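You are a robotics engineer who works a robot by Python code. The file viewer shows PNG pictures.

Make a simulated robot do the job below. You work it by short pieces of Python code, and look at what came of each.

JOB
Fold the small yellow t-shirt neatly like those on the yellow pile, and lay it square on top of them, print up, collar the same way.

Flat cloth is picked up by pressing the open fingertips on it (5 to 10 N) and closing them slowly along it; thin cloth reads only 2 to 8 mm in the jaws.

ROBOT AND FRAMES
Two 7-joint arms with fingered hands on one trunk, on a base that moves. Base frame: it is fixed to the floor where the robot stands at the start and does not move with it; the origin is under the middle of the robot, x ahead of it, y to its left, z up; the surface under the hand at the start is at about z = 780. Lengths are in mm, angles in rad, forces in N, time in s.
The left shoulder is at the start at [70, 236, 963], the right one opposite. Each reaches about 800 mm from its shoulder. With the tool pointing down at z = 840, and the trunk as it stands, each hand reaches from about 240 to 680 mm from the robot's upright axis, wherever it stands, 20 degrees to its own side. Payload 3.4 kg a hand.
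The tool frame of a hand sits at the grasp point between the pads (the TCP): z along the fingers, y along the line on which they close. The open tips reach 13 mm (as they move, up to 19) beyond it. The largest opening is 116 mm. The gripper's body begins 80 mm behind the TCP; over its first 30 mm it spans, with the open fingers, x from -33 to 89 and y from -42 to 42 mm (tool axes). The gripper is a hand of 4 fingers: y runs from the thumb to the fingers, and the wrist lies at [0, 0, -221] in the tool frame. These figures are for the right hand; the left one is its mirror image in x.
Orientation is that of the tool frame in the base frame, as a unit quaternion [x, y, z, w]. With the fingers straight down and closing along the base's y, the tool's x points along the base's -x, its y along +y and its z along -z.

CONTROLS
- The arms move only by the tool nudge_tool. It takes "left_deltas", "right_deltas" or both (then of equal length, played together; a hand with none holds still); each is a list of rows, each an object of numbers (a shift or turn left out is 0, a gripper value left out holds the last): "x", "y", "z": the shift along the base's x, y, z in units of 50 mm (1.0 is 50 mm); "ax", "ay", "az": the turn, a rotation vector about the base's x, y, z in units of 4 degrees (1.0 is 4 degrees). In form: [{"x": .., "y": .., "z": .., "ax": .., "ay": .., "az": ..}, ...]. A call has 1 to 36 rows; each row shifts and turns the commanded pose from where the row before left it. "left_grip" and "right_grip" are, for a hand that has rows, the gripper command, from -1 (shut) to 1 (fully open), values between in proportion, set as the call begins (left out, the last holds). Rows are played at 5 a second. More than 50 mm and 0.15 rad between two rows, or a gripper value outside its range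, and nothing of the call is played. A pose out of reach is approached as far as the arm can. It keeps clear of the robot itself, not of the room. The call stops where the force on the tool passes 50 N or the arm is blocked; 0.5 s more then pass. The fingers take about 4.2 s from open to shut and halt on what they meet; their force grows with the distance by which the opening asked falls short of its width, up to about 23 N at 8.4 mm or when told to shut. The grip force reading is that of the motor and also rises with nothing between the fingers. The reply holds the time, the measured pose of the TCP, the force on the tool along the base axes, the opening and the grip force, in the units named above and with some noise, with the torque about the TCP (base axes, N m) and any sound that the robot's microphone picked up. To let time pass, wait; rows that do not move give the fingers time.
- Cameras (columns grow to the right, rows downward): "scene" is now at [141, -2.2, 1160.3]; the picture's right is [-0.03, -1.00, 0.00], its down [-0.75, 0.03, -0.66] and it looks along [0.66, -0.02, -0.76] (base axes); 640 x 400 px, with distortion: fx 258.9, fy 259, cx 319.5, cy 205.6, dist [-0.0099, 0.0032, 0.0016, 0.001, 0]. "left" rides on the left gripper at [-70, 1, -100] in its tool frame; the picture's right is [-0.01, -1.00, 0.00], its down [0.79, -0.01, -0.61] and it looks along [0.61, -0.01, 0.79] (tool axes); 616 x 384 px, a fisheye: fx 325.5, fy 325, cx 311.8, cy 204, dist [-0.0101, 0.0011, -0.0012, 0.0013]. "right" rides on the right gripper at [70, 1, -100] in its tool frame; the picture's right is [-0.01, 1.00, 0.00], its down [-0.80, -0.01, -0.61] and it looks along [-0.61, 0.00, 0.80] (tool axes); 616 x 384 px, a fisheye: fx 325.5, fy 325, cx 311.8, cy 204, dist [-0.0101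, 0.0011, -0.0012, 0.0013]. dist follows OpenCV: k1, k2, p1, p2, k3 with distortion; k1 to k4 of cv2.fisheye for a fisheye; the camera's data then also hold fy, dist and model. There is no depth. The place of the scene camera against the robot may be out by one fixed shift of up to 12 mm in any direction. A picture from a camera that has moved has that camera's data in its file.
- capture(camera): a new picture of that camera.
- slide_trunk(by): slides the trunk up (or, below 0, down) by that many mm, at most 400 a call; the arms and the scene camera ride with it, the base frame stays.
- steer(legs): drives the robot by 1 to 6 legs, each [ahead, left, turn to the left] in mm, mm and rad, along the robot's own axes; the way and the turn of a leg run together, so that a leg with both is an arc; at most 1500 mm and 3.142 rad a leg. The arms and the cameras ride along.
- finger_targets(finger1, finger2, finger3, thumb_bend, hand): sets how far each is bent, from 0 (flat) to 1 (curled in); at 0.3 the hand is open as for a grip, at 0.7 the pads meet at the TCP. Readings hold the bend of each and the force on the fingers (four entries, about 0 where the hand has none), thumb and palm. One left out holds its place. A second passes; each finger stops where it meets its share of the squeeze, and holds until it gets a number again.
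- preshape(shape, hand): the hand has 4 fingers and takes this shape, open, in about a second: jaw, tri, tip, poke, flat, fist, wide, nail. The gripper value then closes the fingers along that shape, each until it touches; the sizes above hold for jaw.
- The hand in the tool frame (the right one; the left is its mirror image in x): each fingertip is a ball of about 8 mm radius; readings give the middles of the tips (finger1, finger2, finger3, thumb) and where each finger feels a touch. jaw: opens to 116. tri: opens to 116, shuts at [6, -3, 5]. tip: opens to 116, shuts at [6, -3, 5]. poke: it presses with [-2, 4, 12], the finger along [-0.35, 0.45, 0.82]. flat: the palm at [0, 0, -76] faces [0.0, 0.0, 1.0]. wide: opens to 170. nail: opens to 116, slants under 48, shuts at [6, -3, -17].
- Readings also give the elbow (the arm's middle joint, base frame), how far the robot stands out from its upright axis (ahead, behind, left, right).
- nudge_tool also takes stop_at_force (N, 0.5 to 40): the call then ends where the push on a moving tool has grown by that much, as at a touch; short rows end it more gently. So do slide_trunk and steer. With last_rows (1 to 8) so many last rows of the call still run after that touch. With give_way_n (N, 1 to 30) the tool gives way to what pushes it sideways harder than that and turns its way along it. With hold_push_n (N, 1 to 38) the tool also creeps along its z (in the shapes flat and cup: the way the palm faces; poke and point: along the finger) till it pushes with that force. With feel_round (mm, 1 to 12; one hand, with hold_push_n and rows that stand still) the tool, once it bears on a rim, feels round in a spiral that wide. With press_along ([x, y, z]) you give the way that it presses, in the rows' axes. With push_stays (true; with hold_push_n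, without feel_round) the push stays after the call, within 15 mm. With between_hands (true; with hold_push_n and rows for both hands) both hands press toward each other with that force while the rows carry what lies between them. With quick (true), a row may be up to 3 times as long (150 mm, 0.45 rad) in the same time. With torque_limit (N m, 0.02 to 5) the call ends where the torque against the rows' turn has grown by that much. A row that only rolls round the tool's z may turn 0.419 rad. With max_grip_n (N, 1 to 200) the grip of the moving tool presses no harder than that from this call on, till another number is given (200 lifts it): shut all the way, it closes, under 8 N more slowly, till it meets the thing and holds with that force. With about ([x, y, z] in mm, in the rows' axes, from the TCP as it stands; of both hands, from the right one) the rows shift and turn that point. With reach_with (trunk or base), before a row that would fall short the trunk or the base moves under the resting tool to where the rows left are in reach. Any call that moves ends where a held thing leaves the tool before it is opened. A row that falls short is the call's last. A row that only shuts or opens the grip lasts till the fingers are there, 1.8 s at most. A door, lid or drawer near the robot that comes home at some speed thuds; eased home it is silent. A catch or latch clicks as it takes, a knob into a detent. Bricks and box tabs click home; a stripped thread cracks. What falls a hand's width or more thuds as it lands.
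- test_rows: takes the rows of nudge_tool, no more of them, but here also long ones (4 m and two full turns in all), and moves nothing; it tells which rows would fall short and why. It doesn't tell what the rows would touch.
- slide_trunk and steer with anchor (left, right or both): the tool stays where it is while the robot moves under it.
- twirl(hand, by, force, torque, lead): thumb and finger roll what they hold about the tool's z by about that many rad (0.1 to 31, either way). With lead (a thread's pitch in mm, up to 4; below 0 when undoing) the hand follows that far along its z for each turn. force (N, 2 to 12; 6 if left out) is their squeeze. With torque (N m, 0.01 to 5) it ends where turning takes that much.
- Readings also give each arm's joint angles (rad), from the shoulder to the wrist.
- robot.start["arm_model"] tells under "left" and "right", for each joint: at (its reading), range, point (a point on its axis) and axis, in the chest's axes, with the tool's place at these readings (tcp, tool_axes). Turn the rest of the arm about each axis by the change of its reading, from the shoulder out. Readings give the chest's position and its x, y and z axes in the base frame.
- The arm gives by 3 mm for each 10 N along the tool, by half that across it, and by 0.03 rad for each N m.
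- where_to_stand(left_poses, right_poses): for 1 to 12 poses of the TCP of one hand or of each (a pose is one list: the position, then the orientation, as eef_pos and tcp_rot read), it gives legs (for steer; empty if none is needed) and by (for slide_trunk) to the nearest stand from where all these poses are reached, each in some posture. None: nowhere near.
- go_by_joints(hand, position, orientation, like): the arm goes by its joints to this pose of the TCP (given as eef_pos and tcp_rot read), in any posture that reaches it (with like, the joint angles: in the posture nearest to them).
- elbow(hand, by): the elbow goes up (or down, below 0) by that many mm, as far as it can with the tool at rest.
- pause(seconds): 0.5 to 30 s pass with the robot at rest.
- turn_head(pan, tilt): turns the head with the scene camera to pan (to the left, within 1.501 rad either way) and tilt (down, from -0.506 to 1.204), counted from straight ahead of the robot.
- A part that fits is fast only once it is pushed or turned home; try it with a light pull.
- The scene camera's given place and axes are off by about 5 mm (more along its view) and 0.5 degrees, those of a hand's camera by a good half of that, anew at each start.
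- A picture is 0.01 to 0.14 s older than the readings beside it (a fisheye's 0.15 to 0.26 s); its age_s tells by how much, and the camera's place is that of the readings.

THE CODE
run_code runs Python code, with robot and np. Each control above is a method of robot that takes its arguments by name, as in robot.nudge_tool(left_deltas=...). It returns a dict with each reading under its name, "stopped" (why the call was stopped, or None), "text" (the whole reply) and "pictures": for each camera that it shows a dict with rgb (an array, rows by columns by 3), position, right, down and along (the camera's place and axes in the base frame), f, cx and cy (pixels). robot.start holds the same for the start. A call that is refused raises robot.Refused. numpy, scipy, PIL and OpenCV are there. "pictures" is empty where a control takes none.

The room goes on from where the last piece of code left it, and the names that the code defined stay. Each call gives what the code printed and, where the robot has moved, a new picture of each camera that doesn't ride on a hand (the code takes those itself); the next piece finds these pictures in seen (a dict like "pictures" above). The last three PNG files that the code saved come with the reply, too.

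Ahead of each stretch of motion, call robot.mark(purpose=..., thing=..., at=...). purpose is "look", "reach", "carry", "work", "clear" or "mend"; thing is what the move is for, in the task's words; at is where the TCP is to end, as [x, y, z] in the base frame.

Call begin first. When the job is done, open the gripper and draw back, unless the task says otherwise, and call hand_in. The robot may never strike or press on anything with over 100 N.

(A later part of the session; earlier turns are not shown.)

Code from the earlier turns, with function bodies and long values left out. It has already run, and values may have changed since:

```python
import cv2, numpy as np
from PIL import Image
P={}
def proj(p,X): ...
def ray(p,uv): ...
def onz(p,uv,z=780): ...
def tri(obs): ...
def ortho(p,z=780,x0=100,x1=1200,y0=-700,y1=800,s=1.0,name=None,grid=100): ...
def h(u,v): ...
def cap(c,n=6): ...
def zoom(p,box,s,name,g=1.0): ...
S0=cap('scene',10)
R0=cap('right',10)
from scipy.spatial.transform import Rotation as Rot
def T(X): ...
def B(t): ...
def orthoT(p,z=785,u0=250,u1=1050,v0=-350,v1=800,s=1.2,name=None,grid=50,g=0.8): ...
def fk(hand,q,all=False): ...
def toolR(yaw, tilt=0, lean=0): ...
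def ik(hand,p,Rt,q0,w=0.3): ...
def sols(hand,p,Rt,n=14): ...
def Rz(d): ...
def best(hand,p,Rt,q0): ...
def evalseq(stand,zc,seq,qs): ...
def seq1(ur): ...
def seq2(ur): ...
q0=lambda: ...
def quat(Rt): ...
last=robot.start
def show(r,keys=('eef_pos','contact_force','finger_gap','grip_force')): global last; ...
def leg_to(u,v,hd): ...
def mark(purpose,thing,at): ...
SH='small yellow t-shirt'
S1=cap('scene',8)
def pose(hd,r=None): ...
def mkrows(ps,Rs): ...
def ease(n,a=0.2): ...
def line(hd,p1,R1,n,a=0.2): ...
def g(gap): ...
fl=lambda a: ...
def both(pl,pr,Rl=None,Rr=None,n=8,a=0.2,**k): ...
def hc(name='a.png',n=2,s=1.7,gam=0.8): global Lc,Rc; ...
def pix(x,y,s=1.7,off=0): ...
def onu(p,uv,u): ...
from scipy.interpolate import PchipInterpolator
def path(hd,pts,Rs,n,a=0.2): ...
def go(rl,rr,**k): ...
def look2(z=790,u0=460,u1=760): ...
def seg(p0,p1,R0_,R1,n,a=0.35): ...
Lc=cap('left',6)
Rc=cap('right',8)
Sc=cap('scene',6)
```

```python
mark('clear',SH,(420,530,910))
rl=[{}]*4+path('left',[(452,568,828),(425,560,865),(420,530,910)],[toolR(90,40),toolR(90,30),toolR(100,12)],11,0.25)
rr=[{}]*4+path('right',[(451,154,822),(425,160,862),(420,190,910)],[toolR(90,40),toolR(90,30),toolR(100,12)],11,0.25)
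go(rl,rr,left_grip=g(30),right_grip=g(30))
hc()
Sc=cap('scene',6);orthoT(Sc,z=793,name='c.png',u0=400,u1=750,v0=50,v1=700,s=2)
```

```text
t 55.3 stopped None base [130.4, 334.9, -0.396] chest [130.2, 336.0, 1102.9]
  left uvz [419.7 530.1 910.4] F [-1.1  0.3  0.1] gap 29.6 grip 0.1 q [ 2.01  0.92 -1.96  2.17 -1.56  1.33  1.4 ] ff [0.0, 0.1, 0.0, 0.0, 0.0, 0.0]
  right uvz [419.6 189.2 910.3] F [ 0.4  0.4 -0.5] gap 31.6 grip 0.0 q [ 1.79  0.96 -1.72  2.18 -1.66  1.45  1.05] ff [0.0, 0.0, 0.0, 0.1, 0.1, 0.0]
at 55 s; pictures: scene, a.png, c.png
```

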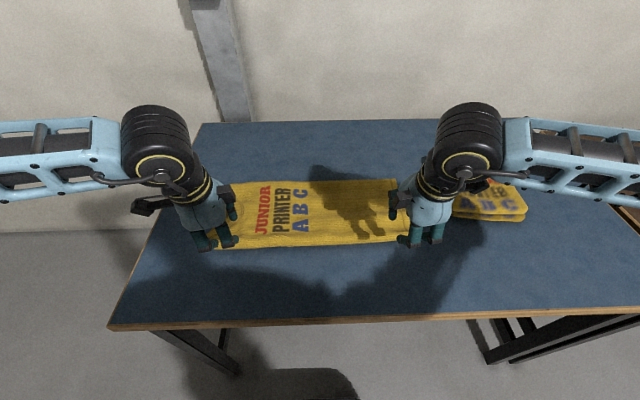

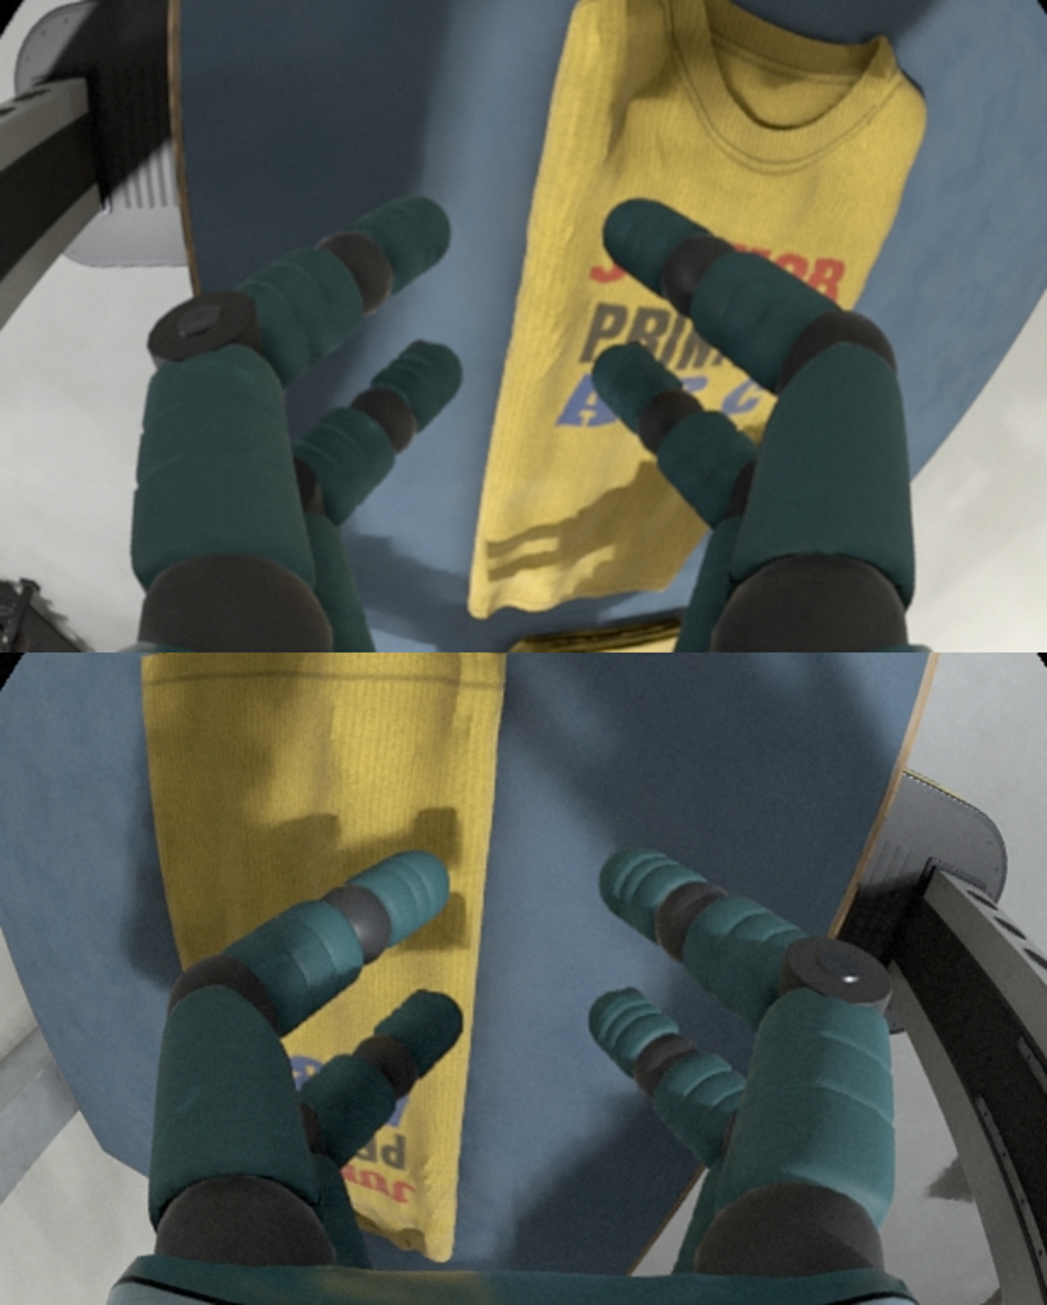

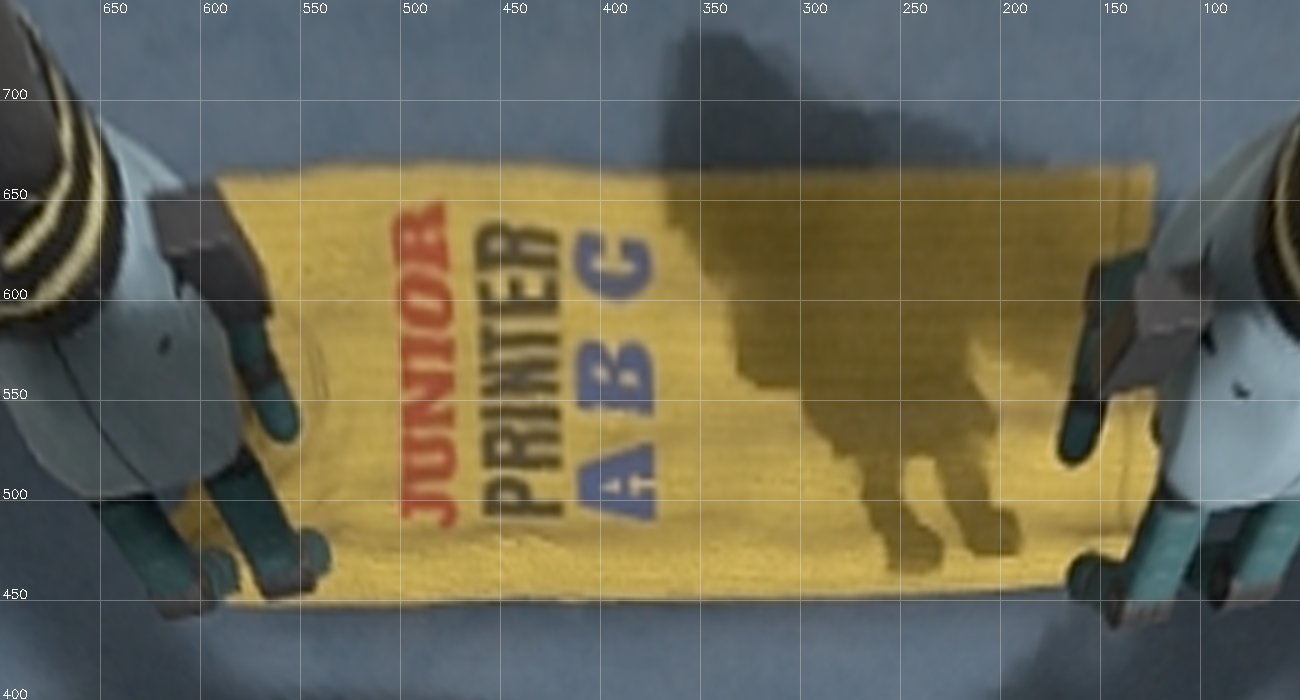

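```python
S3,L3,R3=Sc,cap('left',6),cap('right',6)
Image.fromarray(np.vstack([orthoT(L3,z=790,u0=420,u1=700,v0=60,v1=680,s=2.1),orthoT(R3,z=790,u0=420,u1=700,v0=60,v1=680,s=2.1)])).save('a.png')
# pile height by matching the print between views
def patch(p,z): 
    im=orthoT(p,z=z,u0=545,u1=690,v0=-165,v1=0,s=1,grid=0,g=1).astype('f4'); s=im.sum(2,keepdims=True)+1; c=im/s
    return cv2.GaussianBlur(c,(0,0),1.5)
for nm,a,b in(('S0-S1',S0,S1),('S0-R0',S0,R0),('S1-R0',S1,R0)):
    res=[]
    for z in range(795,835,2):
        A_,B_=patch(a,z),patch(b,z)
        m=cv2.matchTemplate(A_,B_[15:-15,15:-15],cv2.TM_CCOEFF_NORMED); i=np.unravel_index(m.argmax(),m.shape)
        res.append((z,int(i[0]-15),int(i[1]-15),round(float(m.max()),2)))
    print(nm,res[2:16:2])
Image.fromarray(np.hstack([orthoT(p,z=812,u0=480,u1=800,v0=-220,v1=50,s=1.7) for p in(S0,S1,R0)])).save('b.png')
```

```text
S0-S1 [(799, -4, -11, 0.9), (803, -3, -8, 0.88), (807, -1, -6, 0.86), (811, 0, -3, 0.84), (815, 2, -1, 0.82), (819, 3, 2, 0.81), (823, 5, 4, 0.81)]
S0-R0 [(799, -15, 4, 0.95), (803, -11, 4, 0.95), (807, -7, 5, 0.95), (811, -3, 5, 0.96), (815, 1, 5, 0.96), (819, 5, 5, 0.96), (823, 9, 6, 0.96)]
S1-R0 [(799, -10, 14, 0.82), (803, -8, 12, 0.81), (807, -5, 10, 0.8), (811, -3, 7, 0.79), (815, -1, 6, 0.78), (819, 2, 4, 0.78), (823, 4, 2, 0.77)]
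at 55 s; pictures: a.png, b.png
```

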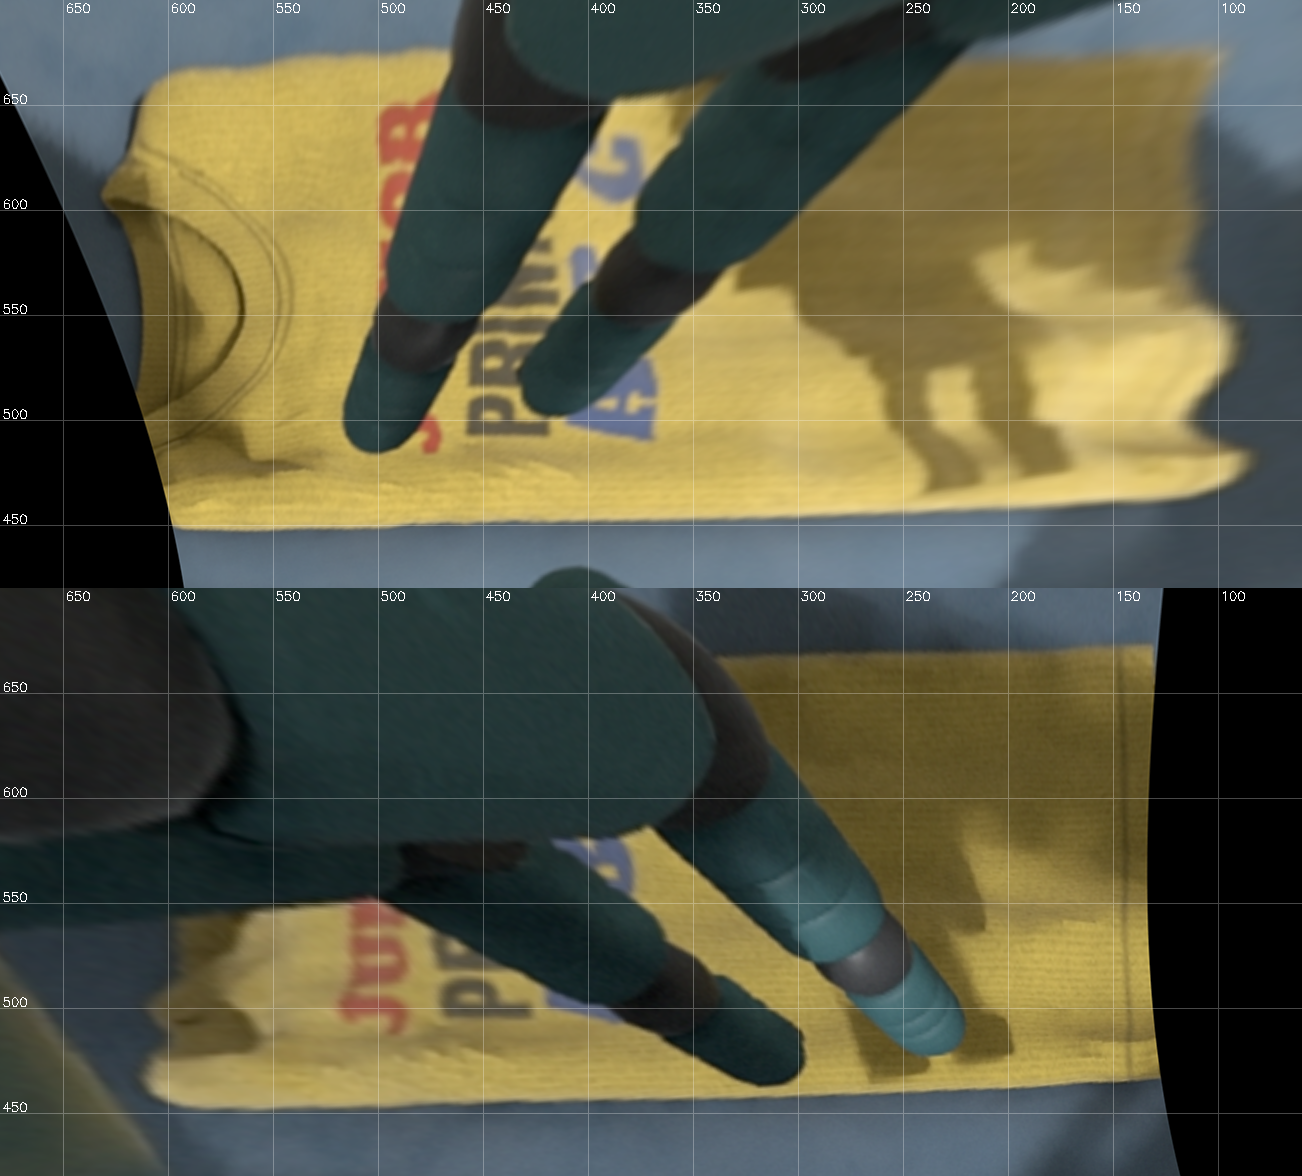

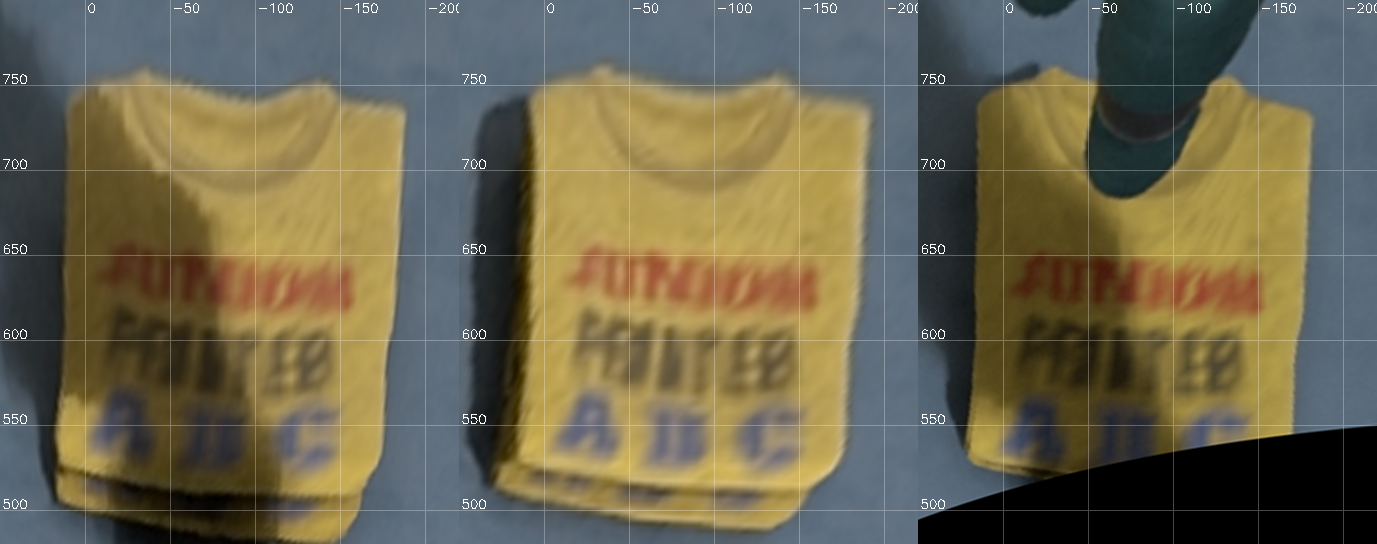

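```python
print('column foot',[onz(P['left'],(378,143),z)[0].round() for z in (200,300,400)],'chest low edge',[onz(P['left'],(430,200),z)[0].round() for z in (750,800,850)])
mark('reach',SH,(633,370,865))
lg=leg_to(95,350,0);print(lg)
show(robot.steer(legs=[lg]))
rl=path('left',[(495,440,895),(484,370,865)],toolR(180),13);rr=path('right',[(600,265,895),(633,370,865)],toolR(180),13)
go(rl,rr,left_grip=g(68),right_grip=g(68))
hc()
Image.fromarray(np.hstack([orthoT(Lc,z=795,u0=420,u1=700,v0=230,v1=510,s=2.4),orthoT(Rc,z=795,u0=420,u1=700,v0=230,v1=510,s=2.4)])).save('b.png')
```

```text
column foot [array([-86., -13., 200.]), array([-36.,  11., 300.]), array([ 13.,  34., 400.])] chest low edge [array([ 75.,   2., 750.]), array([112.,  26., 800.]), array([149.,  50., 850.])]
[102.68893364518505, -9.285503822185346, 0.0]
t 57.0 stopped None base [220.8, 292.9, -0.391] chest [220.4, 288.0, 1102.8]
  left uvz [521.3 520.3 909.6] F [-0.8  0.3  0.1] gap 29.6 grip 0.0 q [ 2.01  0.92 -1.96  2.17 -1.56  1.33  1.4 ] ff [0.0, 0.0, 0.0, 0.0, 0.1, 0.0]
  right uvz [521.6 178.6 908.8] F [ 0.1  0.  -0.3] gap 31.6 grip 0.0 q [ 1.79  0.96 -1.72  2.17 -1.65  1.45  1.04] ff [0.1, 0.0, 0.1, 0.1, 0.1, 0.0]
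t 60.1 stopped None base [221.0, 292.8, -0.391] chest [220.4, 288.4, 1102.9]
  left uvz [483.4 370.  865.5] F [-0.3  0.2  0.2] gap 68.0 grip 0.1 q [ 1.89  0.34 -1.93  1.88 -1.35  1.26  3.01] ff [0.0, 0.0, 0.0, 0.0, 0.0, 0.0]
  right uvz [632.4 371.1 865.7] F [0.8 0.2 0.1] gap 66.6 grip 0.0 q [ 1.6   0.02 -1.67  0.99 -1.49  1.5  -0.61] ff [0.1, 0.0, 0.1, 0.0, 0.0, 0.0]
at 60 s; pictures: scene, a.png, b.png
```

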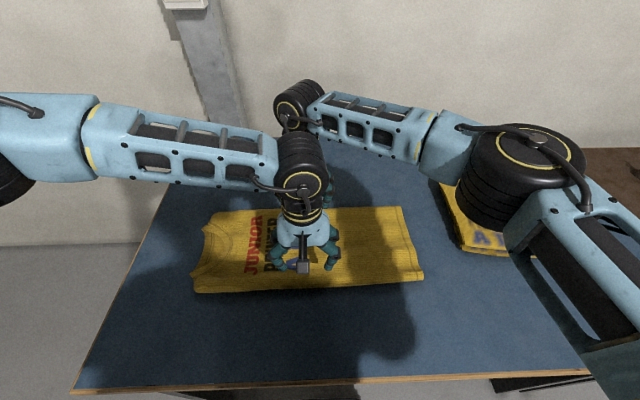

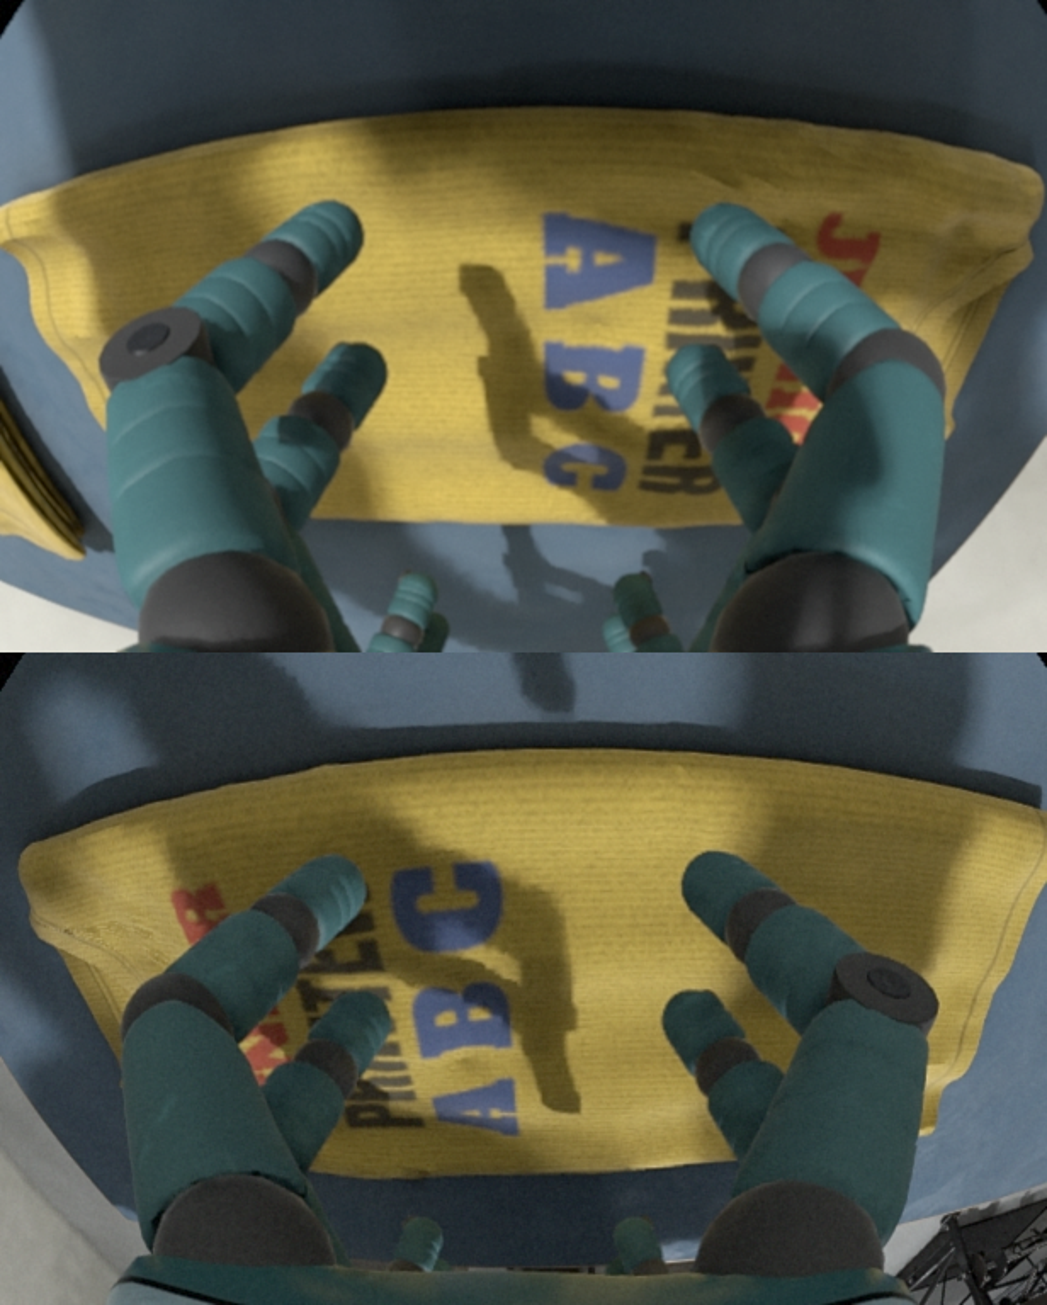

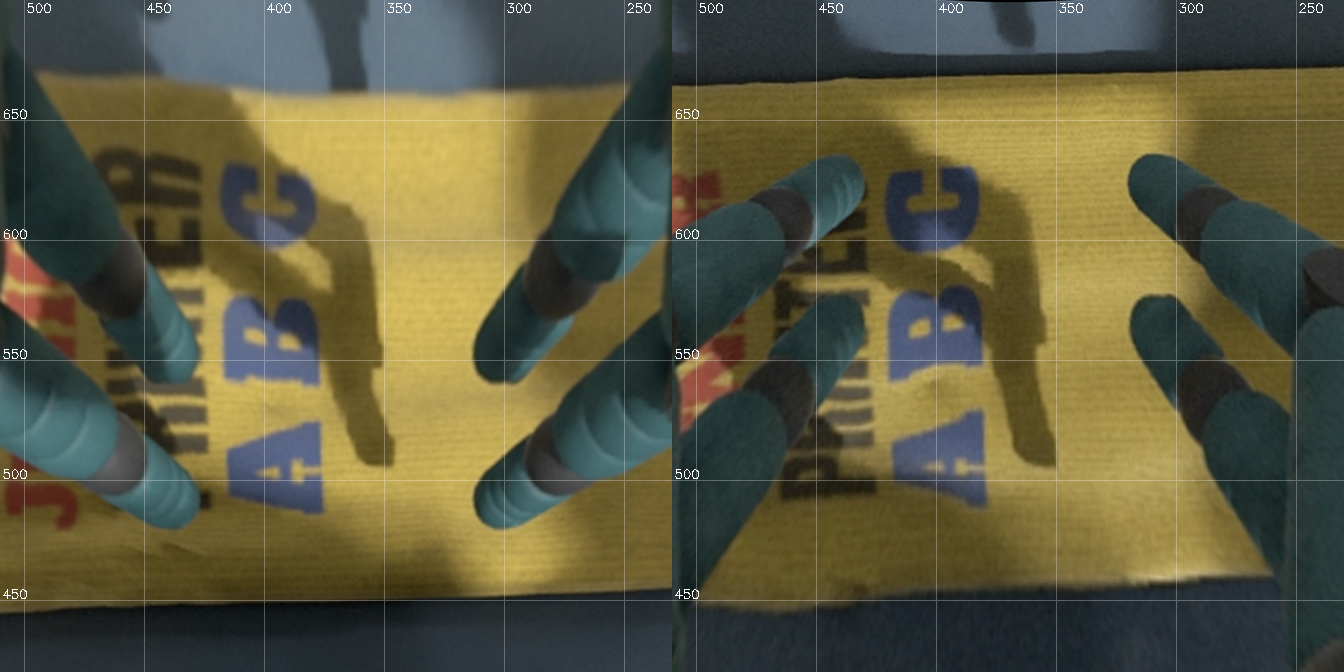

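```python
mark('reach',SH,(637,369,798))
go(line('left',(481,365.5,806),toolR(177),5),line('right',(637,369,806),toolR(181),5))
show(robot.nudge_tool(left_deltas=[{}]*8,right_deltas=[{}]*8,hold_push_n=8))
hc()
```

```text
t 61.6 stopped None base [221.0, 292.8, -0.391] chest [220.3, 288.4, 1102.9]
  left uvz [479.9 365.8 805.8] F [-0.5  0.3  0.6] gap 68.0 grip 0.0 q [ 1.78  0.29 -2.01  1.85 -1.47  1.16  3.01] ff [0.1, 0.0, 0.1, 0.0, 0.0, 0.0]
  right uvz [636.7 368.  806. ] F [-0.1 -0.4  0.3] gap 66.6 grip 0.0 q [ 1.5  -0.   -1.72  0.93 -1.54  1.4  -0.65] ff [0.0, 0.0, 0.0, 0.1, 0.1, 0.0]
t 63.9 stopped None base [221.0, 292.8, -0.391] chest [218.8, 288.9, 1103.0]
  left uvz [480.  365.9 797. ] F [-0.3 -0.2  5.1] gap 69.4 grip 0.1 q [ 1.76  0.29 -2.02  1.83 -1.49  1.15  3.01] ff [0.0, 0.0, 0.0, 0.1, 0.1, 0.0]
  right uvz [637.  368.4 796.4] F [ 0.6 -0.1 10. ] gap 70.0 grip 0.0 q [ 1.48 -0.02 -1.73  0.9  -1.55  1.38 -0.67] ff [0.0, 0.0, 0.0, 0.0, 0.0, 0.0]
at 64 s; pictures: scene, a.png
```

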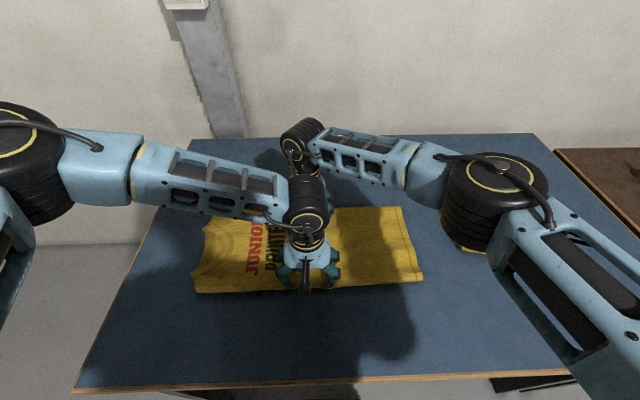

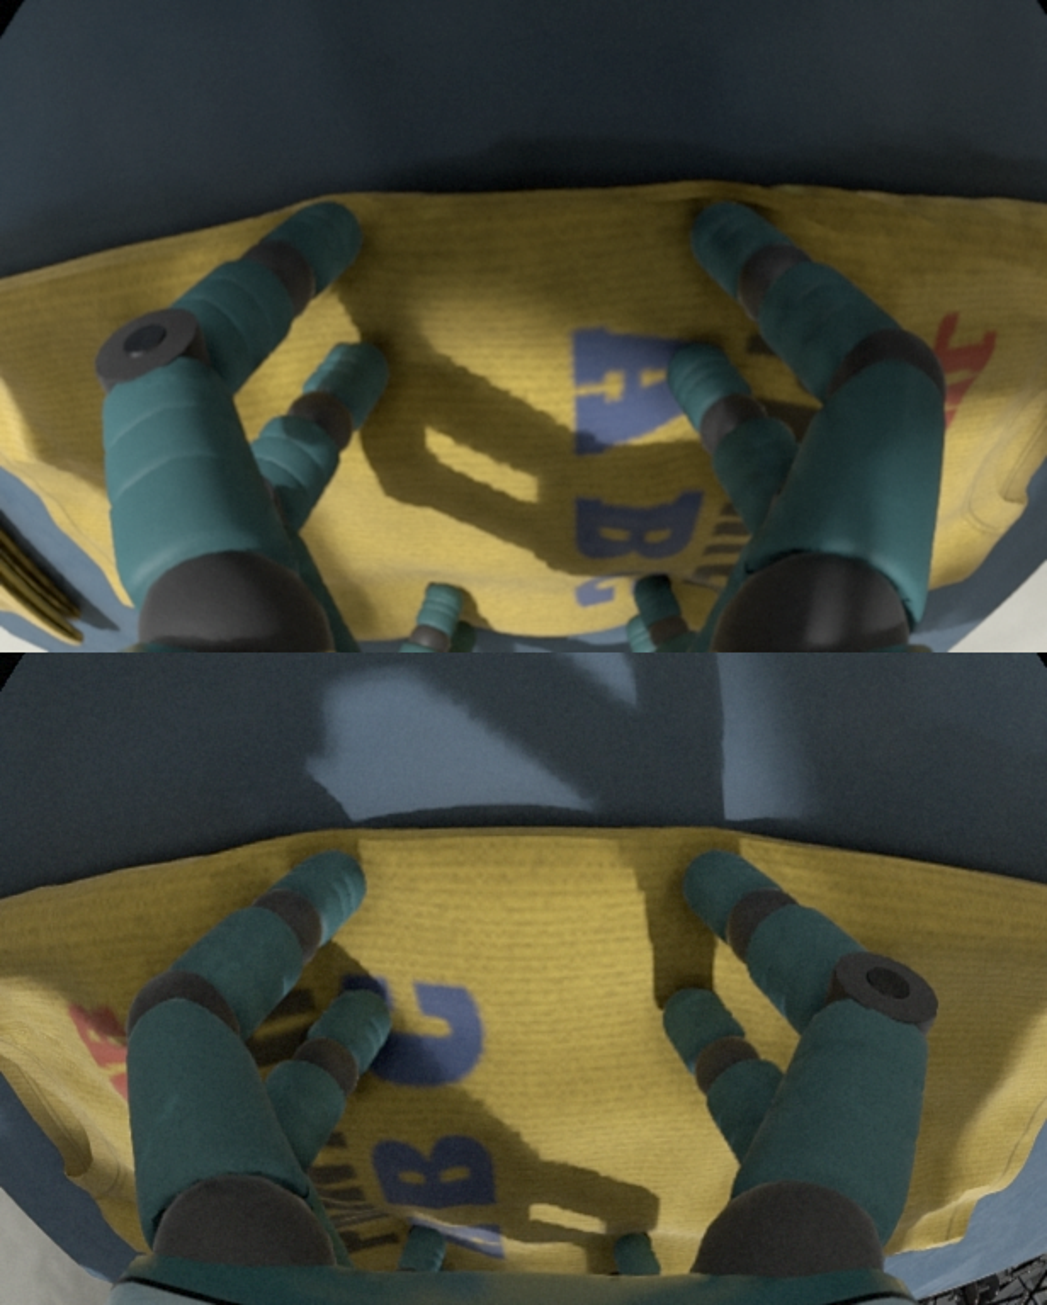

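```python
mark('work',SH,(637,369,797))
show(robot.nudge_tool(left_deltas=[{}]*15,right_deltas=[{}]*15,hold_push_n=8,left_grip=-1,right_grip=-1))
print(last['left_fingertips'],last['right_fingertips'])
hc(n=4,gam=0.65)
```

```text
t 70.7 stopped None base [221.0, 292.8, -0.391] chest [218.8, 288.9, 1103.0]
  left uvz [480.2 365.8 795.6] F [ 0.7 -0.2  8. ] gap 6.8 grip 23.2 q [ 1.76  0.29 -2.02  1.84 -1.49  1.14  3.01] ff [0.0, 0.0, 0.0, 0.1, 0.1, 0.0]
  right uvz [636.7 368.3 795.6] F [ 0.4 -0.   8. ] gap 2.7 grip 22.7 q [ 1.48 -0.02 -1.73  0.91 -1.55  1.38 -0.66] ff [0.1, 0.0, 0.0, 0.0, 0.0, 0.0]
[[-19.1, 11.5, 5.1], [19.1, 21.3, 3.6], [18.6, 0.7, 2.4], [-18.9, -7.2, 3.0]] [[18.7, 18.1, 3.9], [-19.0, 22.3, 1.8], [-19.9, 2.4, 0.0], [18.2, -0.1, 4.3]]
at 71 s; pictures: scene, a.png
```

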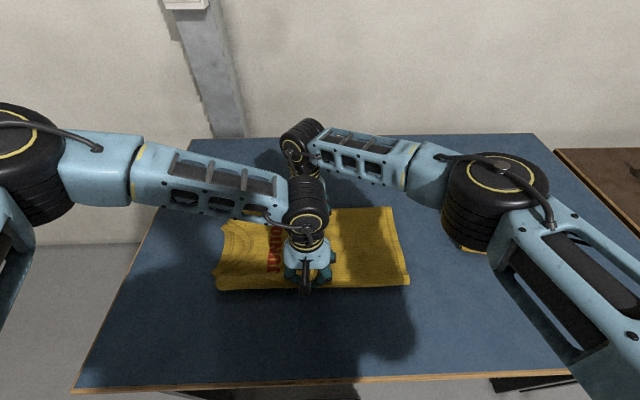

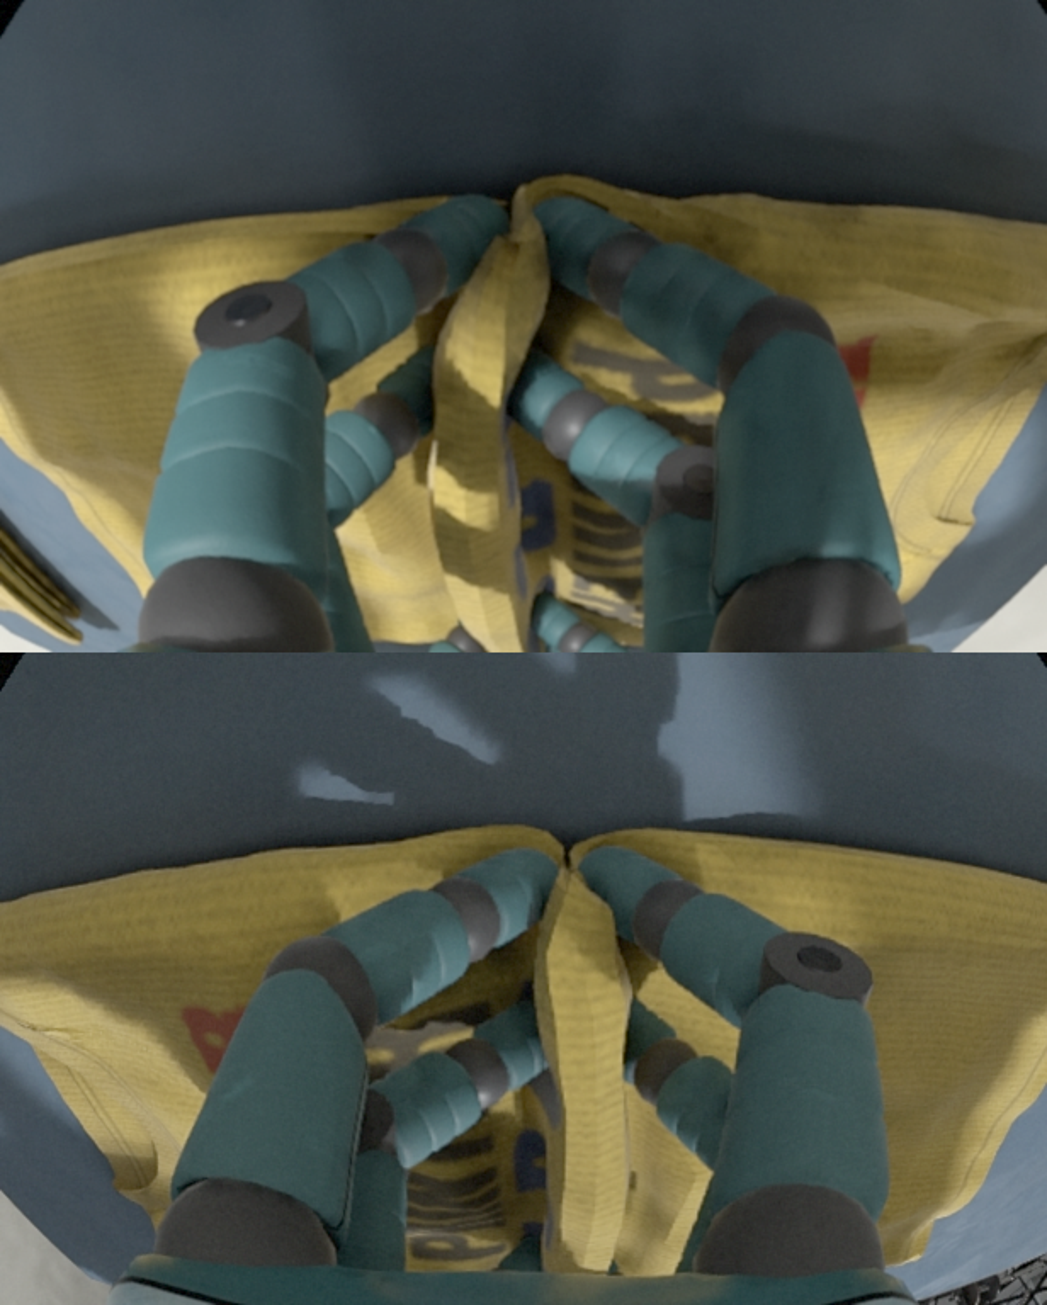

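```python
mark('carry',SH,(636,366,1030))
go(line('left',(480,368,1030),toolR(175),15,0.3),line('right',(636,366,1030),toolR(179),15,0.3))
hc(n=3,gam=0.7)
Sc=cap('scene',6);zoom(Sc,(160,100,460,340),4,'c.png',0.7)
```

```text
t 74.8 stopped None base [221.0, 292.8, -0.391] chest [220.4, 288.5, 1102.9]
  left uvz [ 480.9  368.2 1026.5] F [-0.   0.6 -0.3] gap 6.5 grip 22.5 q [ 2.09  0.37 -1.67  1.76 -1.08  1.58  2.85] ff [0.0, 0.1, 0.1, 0.1, 0.0, 0.0]
  right uvz [ 636.5  365.9 1026.6] F [-0.1 -0.6 -0.5] gap 2.7 grip 23.5 q [ 1.85 -0.06 -1.53  0.78 -1.38  1.78 -0.69] ff [0.1, 0.0, 0.1, 0.1, 0.0, 0.0]
at 76 s; pictures: scene, a.png, c.png
```

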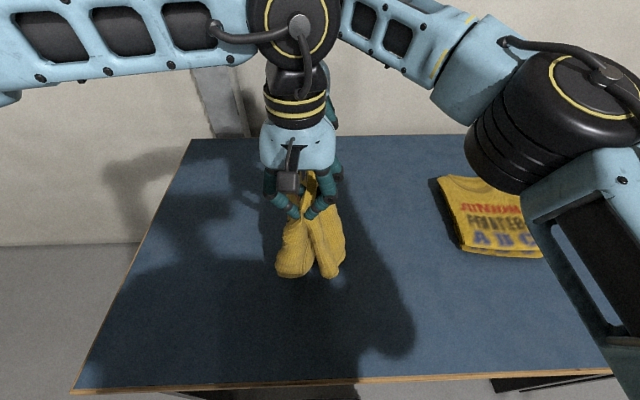

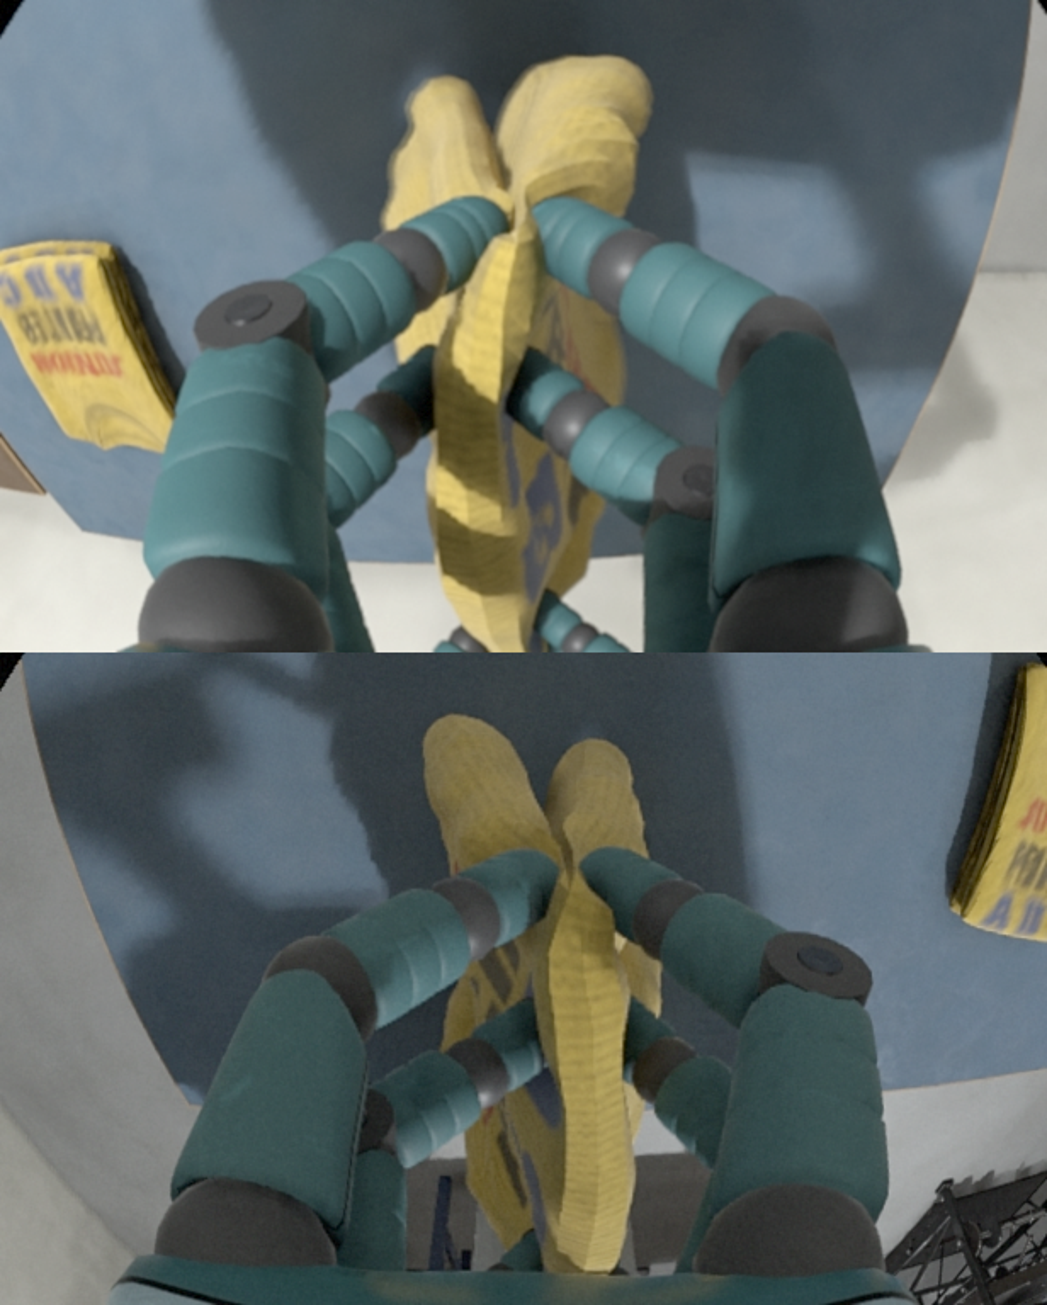

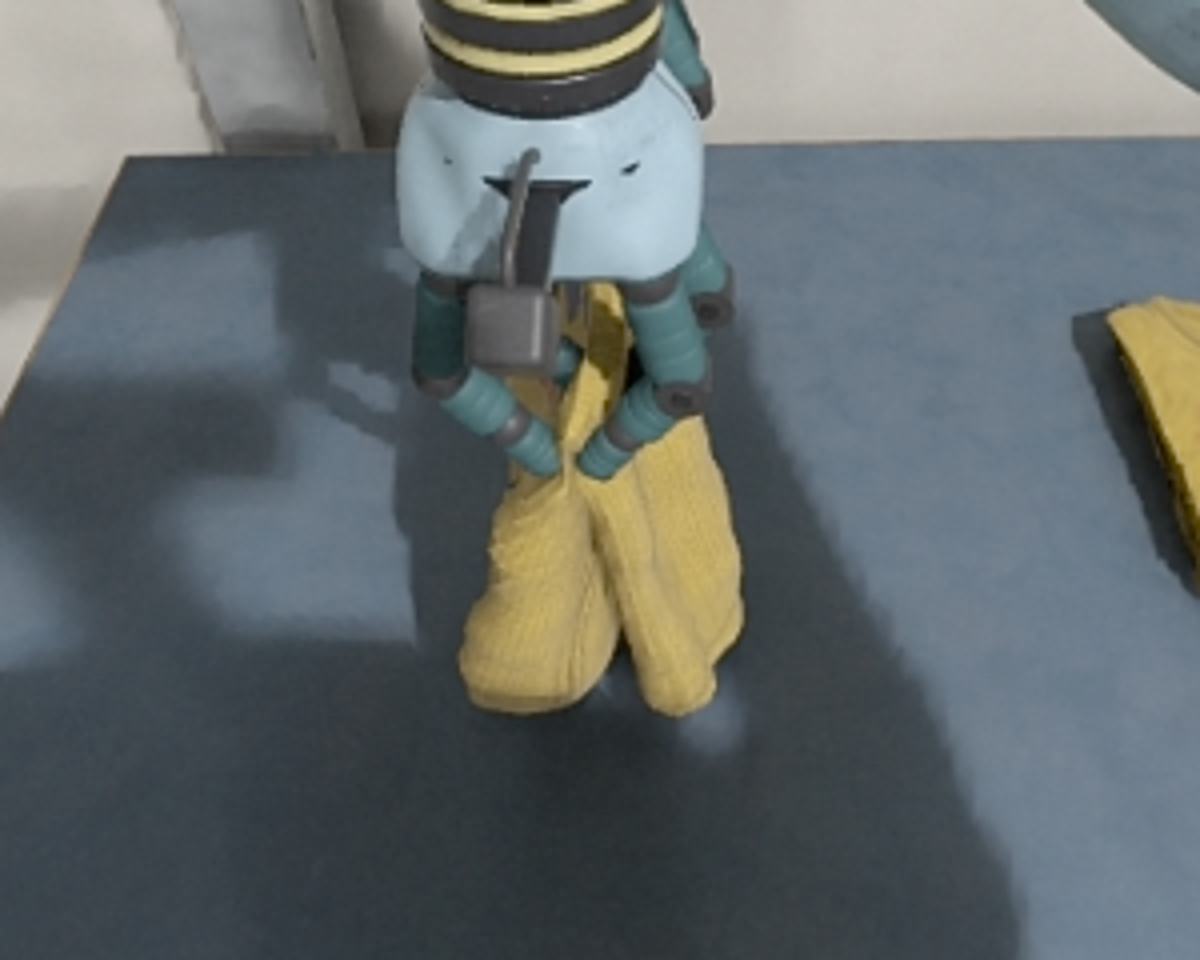

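```python
for n,uv in[('right foot',(490,364)),('right foot b',(512,363)),('left foot',(237,376))]: print(n,T(onz(S1,uv,0))[0].round())
for z in (150,200,250,300):
    print(z,[onz(P['left'],uv,z)[0][:2].round() for uv in[(314,100),(446,95),(380,58),(335,176),(430,160)]])
zoom(S1,(430,290,640,400),6,'a.png',0.6)
# pile outline from the latest hand pictures
Image.fromarray(np.hstack([orthoT(p,z=814,u0=480,u1=800,v0=-220,v1=50,s=1.7) for p in(Lc,Rc,Sc)])).save('b.png')
print(robot.pause.__doc__ if False else '', last['stands out'])
```

```text
right foot [ 322. -392.    0.]
right foot b [ 323. -490.    0.]
left foot [315. 702.   0.]
150 [array([ 49., 213.]), array([  96., -255.]), array([207.,  -1.]), array([-258.,  128.]), array([-175., -243.])]
200 [array([ 67., 213.]), array([ 111., -232.]), array([217.,  10.]), array([-227.,  132.]), array([-147., -221.])]
250 [array([ 84., 214.]), array([ 126., -210.]), array([226.,  20.]), array([-195.,  137.]), array([-119., -199.])]
300 [array([101., 214.]), array([ 141., -187.]), array([236.,  31.]), array([-163.,  141.]), array([ -92., -177.])]
 [640.0, 260.0, 370.0, 290.0]
at 76 s; pictures: a.png, b.png
```

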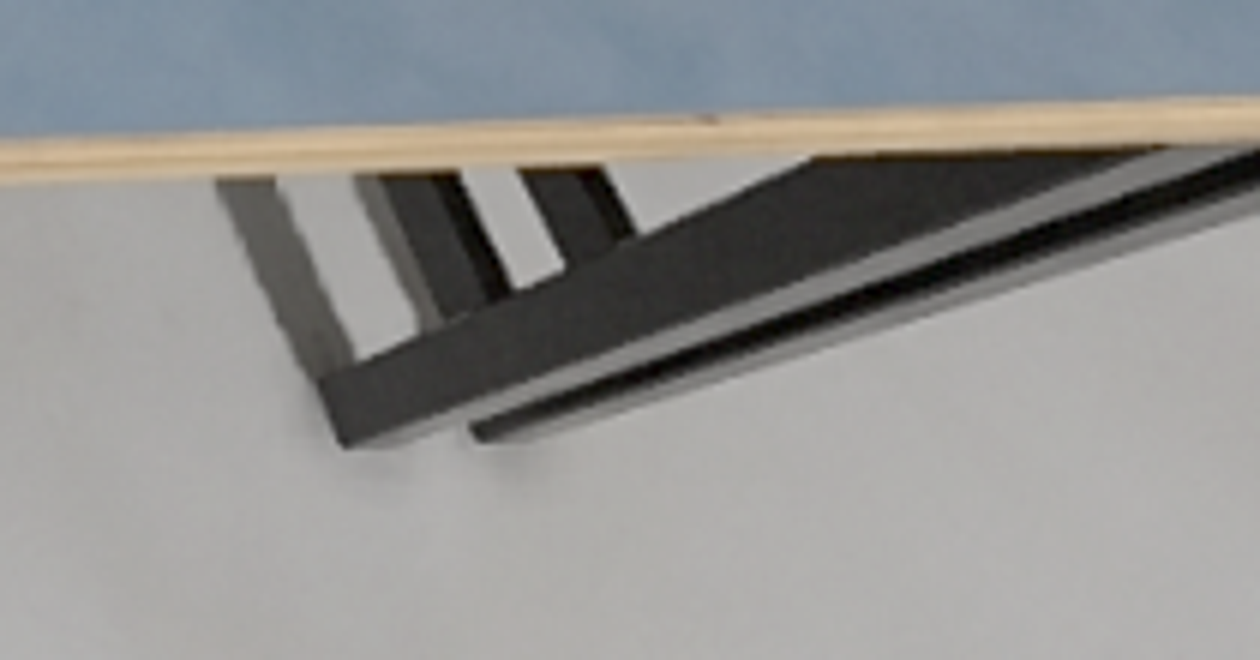

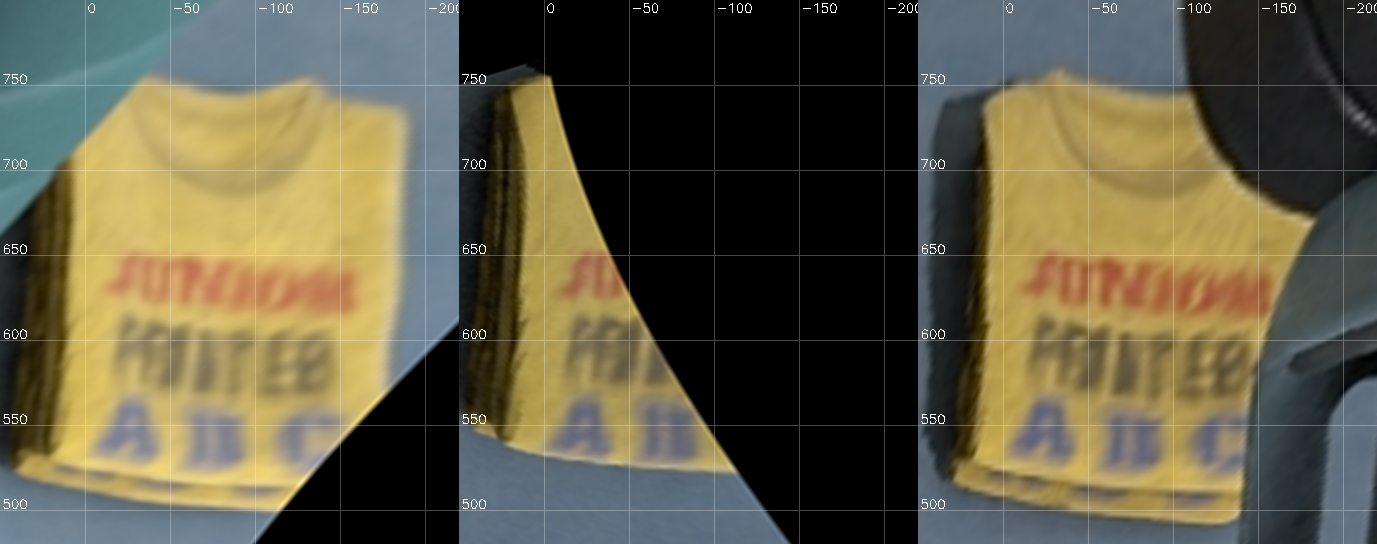

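```python
PY=-3.5
def pair(u,v,z,yaw,half=77.8):
    d=np.array([-np.sin(np.radians(yaw)),np.cos(np.radians(yaw)),0]); c=np.array([u,v,z],float)
    return c+half*d,c-half*d
def HR(yaw,tilt): return Rz(yaw)@toolR(90,tilt)
def pairrows(keys,n,a=0.25):
    # keys: (u,v,z,yaw,tilt) of the midpoint; starts from the measured poses
    (pl,Rl),(pr,Rr)=pose('left'),pose('right'); c=(pl+pr)/2; d=pl-pr
    y0=np.degrees(np.arctan2(-d[0],d[1])); t0=np.degrees(np.arccos(-Rr[2,2]))
    K=np.vstack([[*c,y0,t0],np.array(keys,float)]); w=np.r_[0,np.cumsum(np.linalg.norm(np.diff(K,axis=0)*[1,1,1,1.5,1.5],axis=1))]; w/=w[-1]
    s=ease(n,a); s[-1]=1; Q=PchipInterpolator(w,K)(s); out=[]
    for i,(p0,R0_) in enumerate(((pl,Rl),(pr,Rr))):
        dp=p0-pair(*Q[0][:4])[i]; dw=Rot.from_matrix(R0_@HR(Q[0][3],Q[0][4]).T).as_rotvec()
        out.append(mkrows([pair(*q[:4])[i]+dp*(1-k) for q,k in zip(Q,s)],[Rot.from_rotvec(dw*(1-k)).as_matrix()@HR(q[3],q[4]) for q,k in zip(Q,s)]))
    return out
mark('carry',SH,(790,-168,1078))
vb=T(np.r_[last['robot x, y, heading'][:2],0])[1]; print(vb)
dv=-62-vb
rl,rr=pairrows([(620,352,1065,50,10),(785,-91-dv,1078,PY,36)],22)
if go(rl,rr):
    hc(n=2,gam=0.7)
    Sc=cap('scene',6);zoom(Sc,(200,60,460,260),5,'c.png',0.7)
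```

```text
355.0849656719896
t 81.4 stopped None base [221.0, 292.8, -0.391] chest [220.8, 287.7, 1102.9]
  left uvz [ 789.6  403.5 1077.4] F [-1.1  0.3 -0.2] gap 6.5 grip 22.6 q [ 1.93  0.13 -1.68  0.86 -1.66  1.26  0.71] ff [0.0, 0.1, 0.1, 0.0, 0.0, 0.0]
  right uvz [ 779.5  247.5 1077.9] F [ 0.1  0.6 -1.5] gap 2.4 grip 23.2 q [ 1.93  0.28 -1.66  1.05 -1.76  1.32  0.86] ff [0.0, 0.0, 0.0, 0.0, 0.0, 0.0]
at 82 s; pictures: scene, a.png, c.png
```

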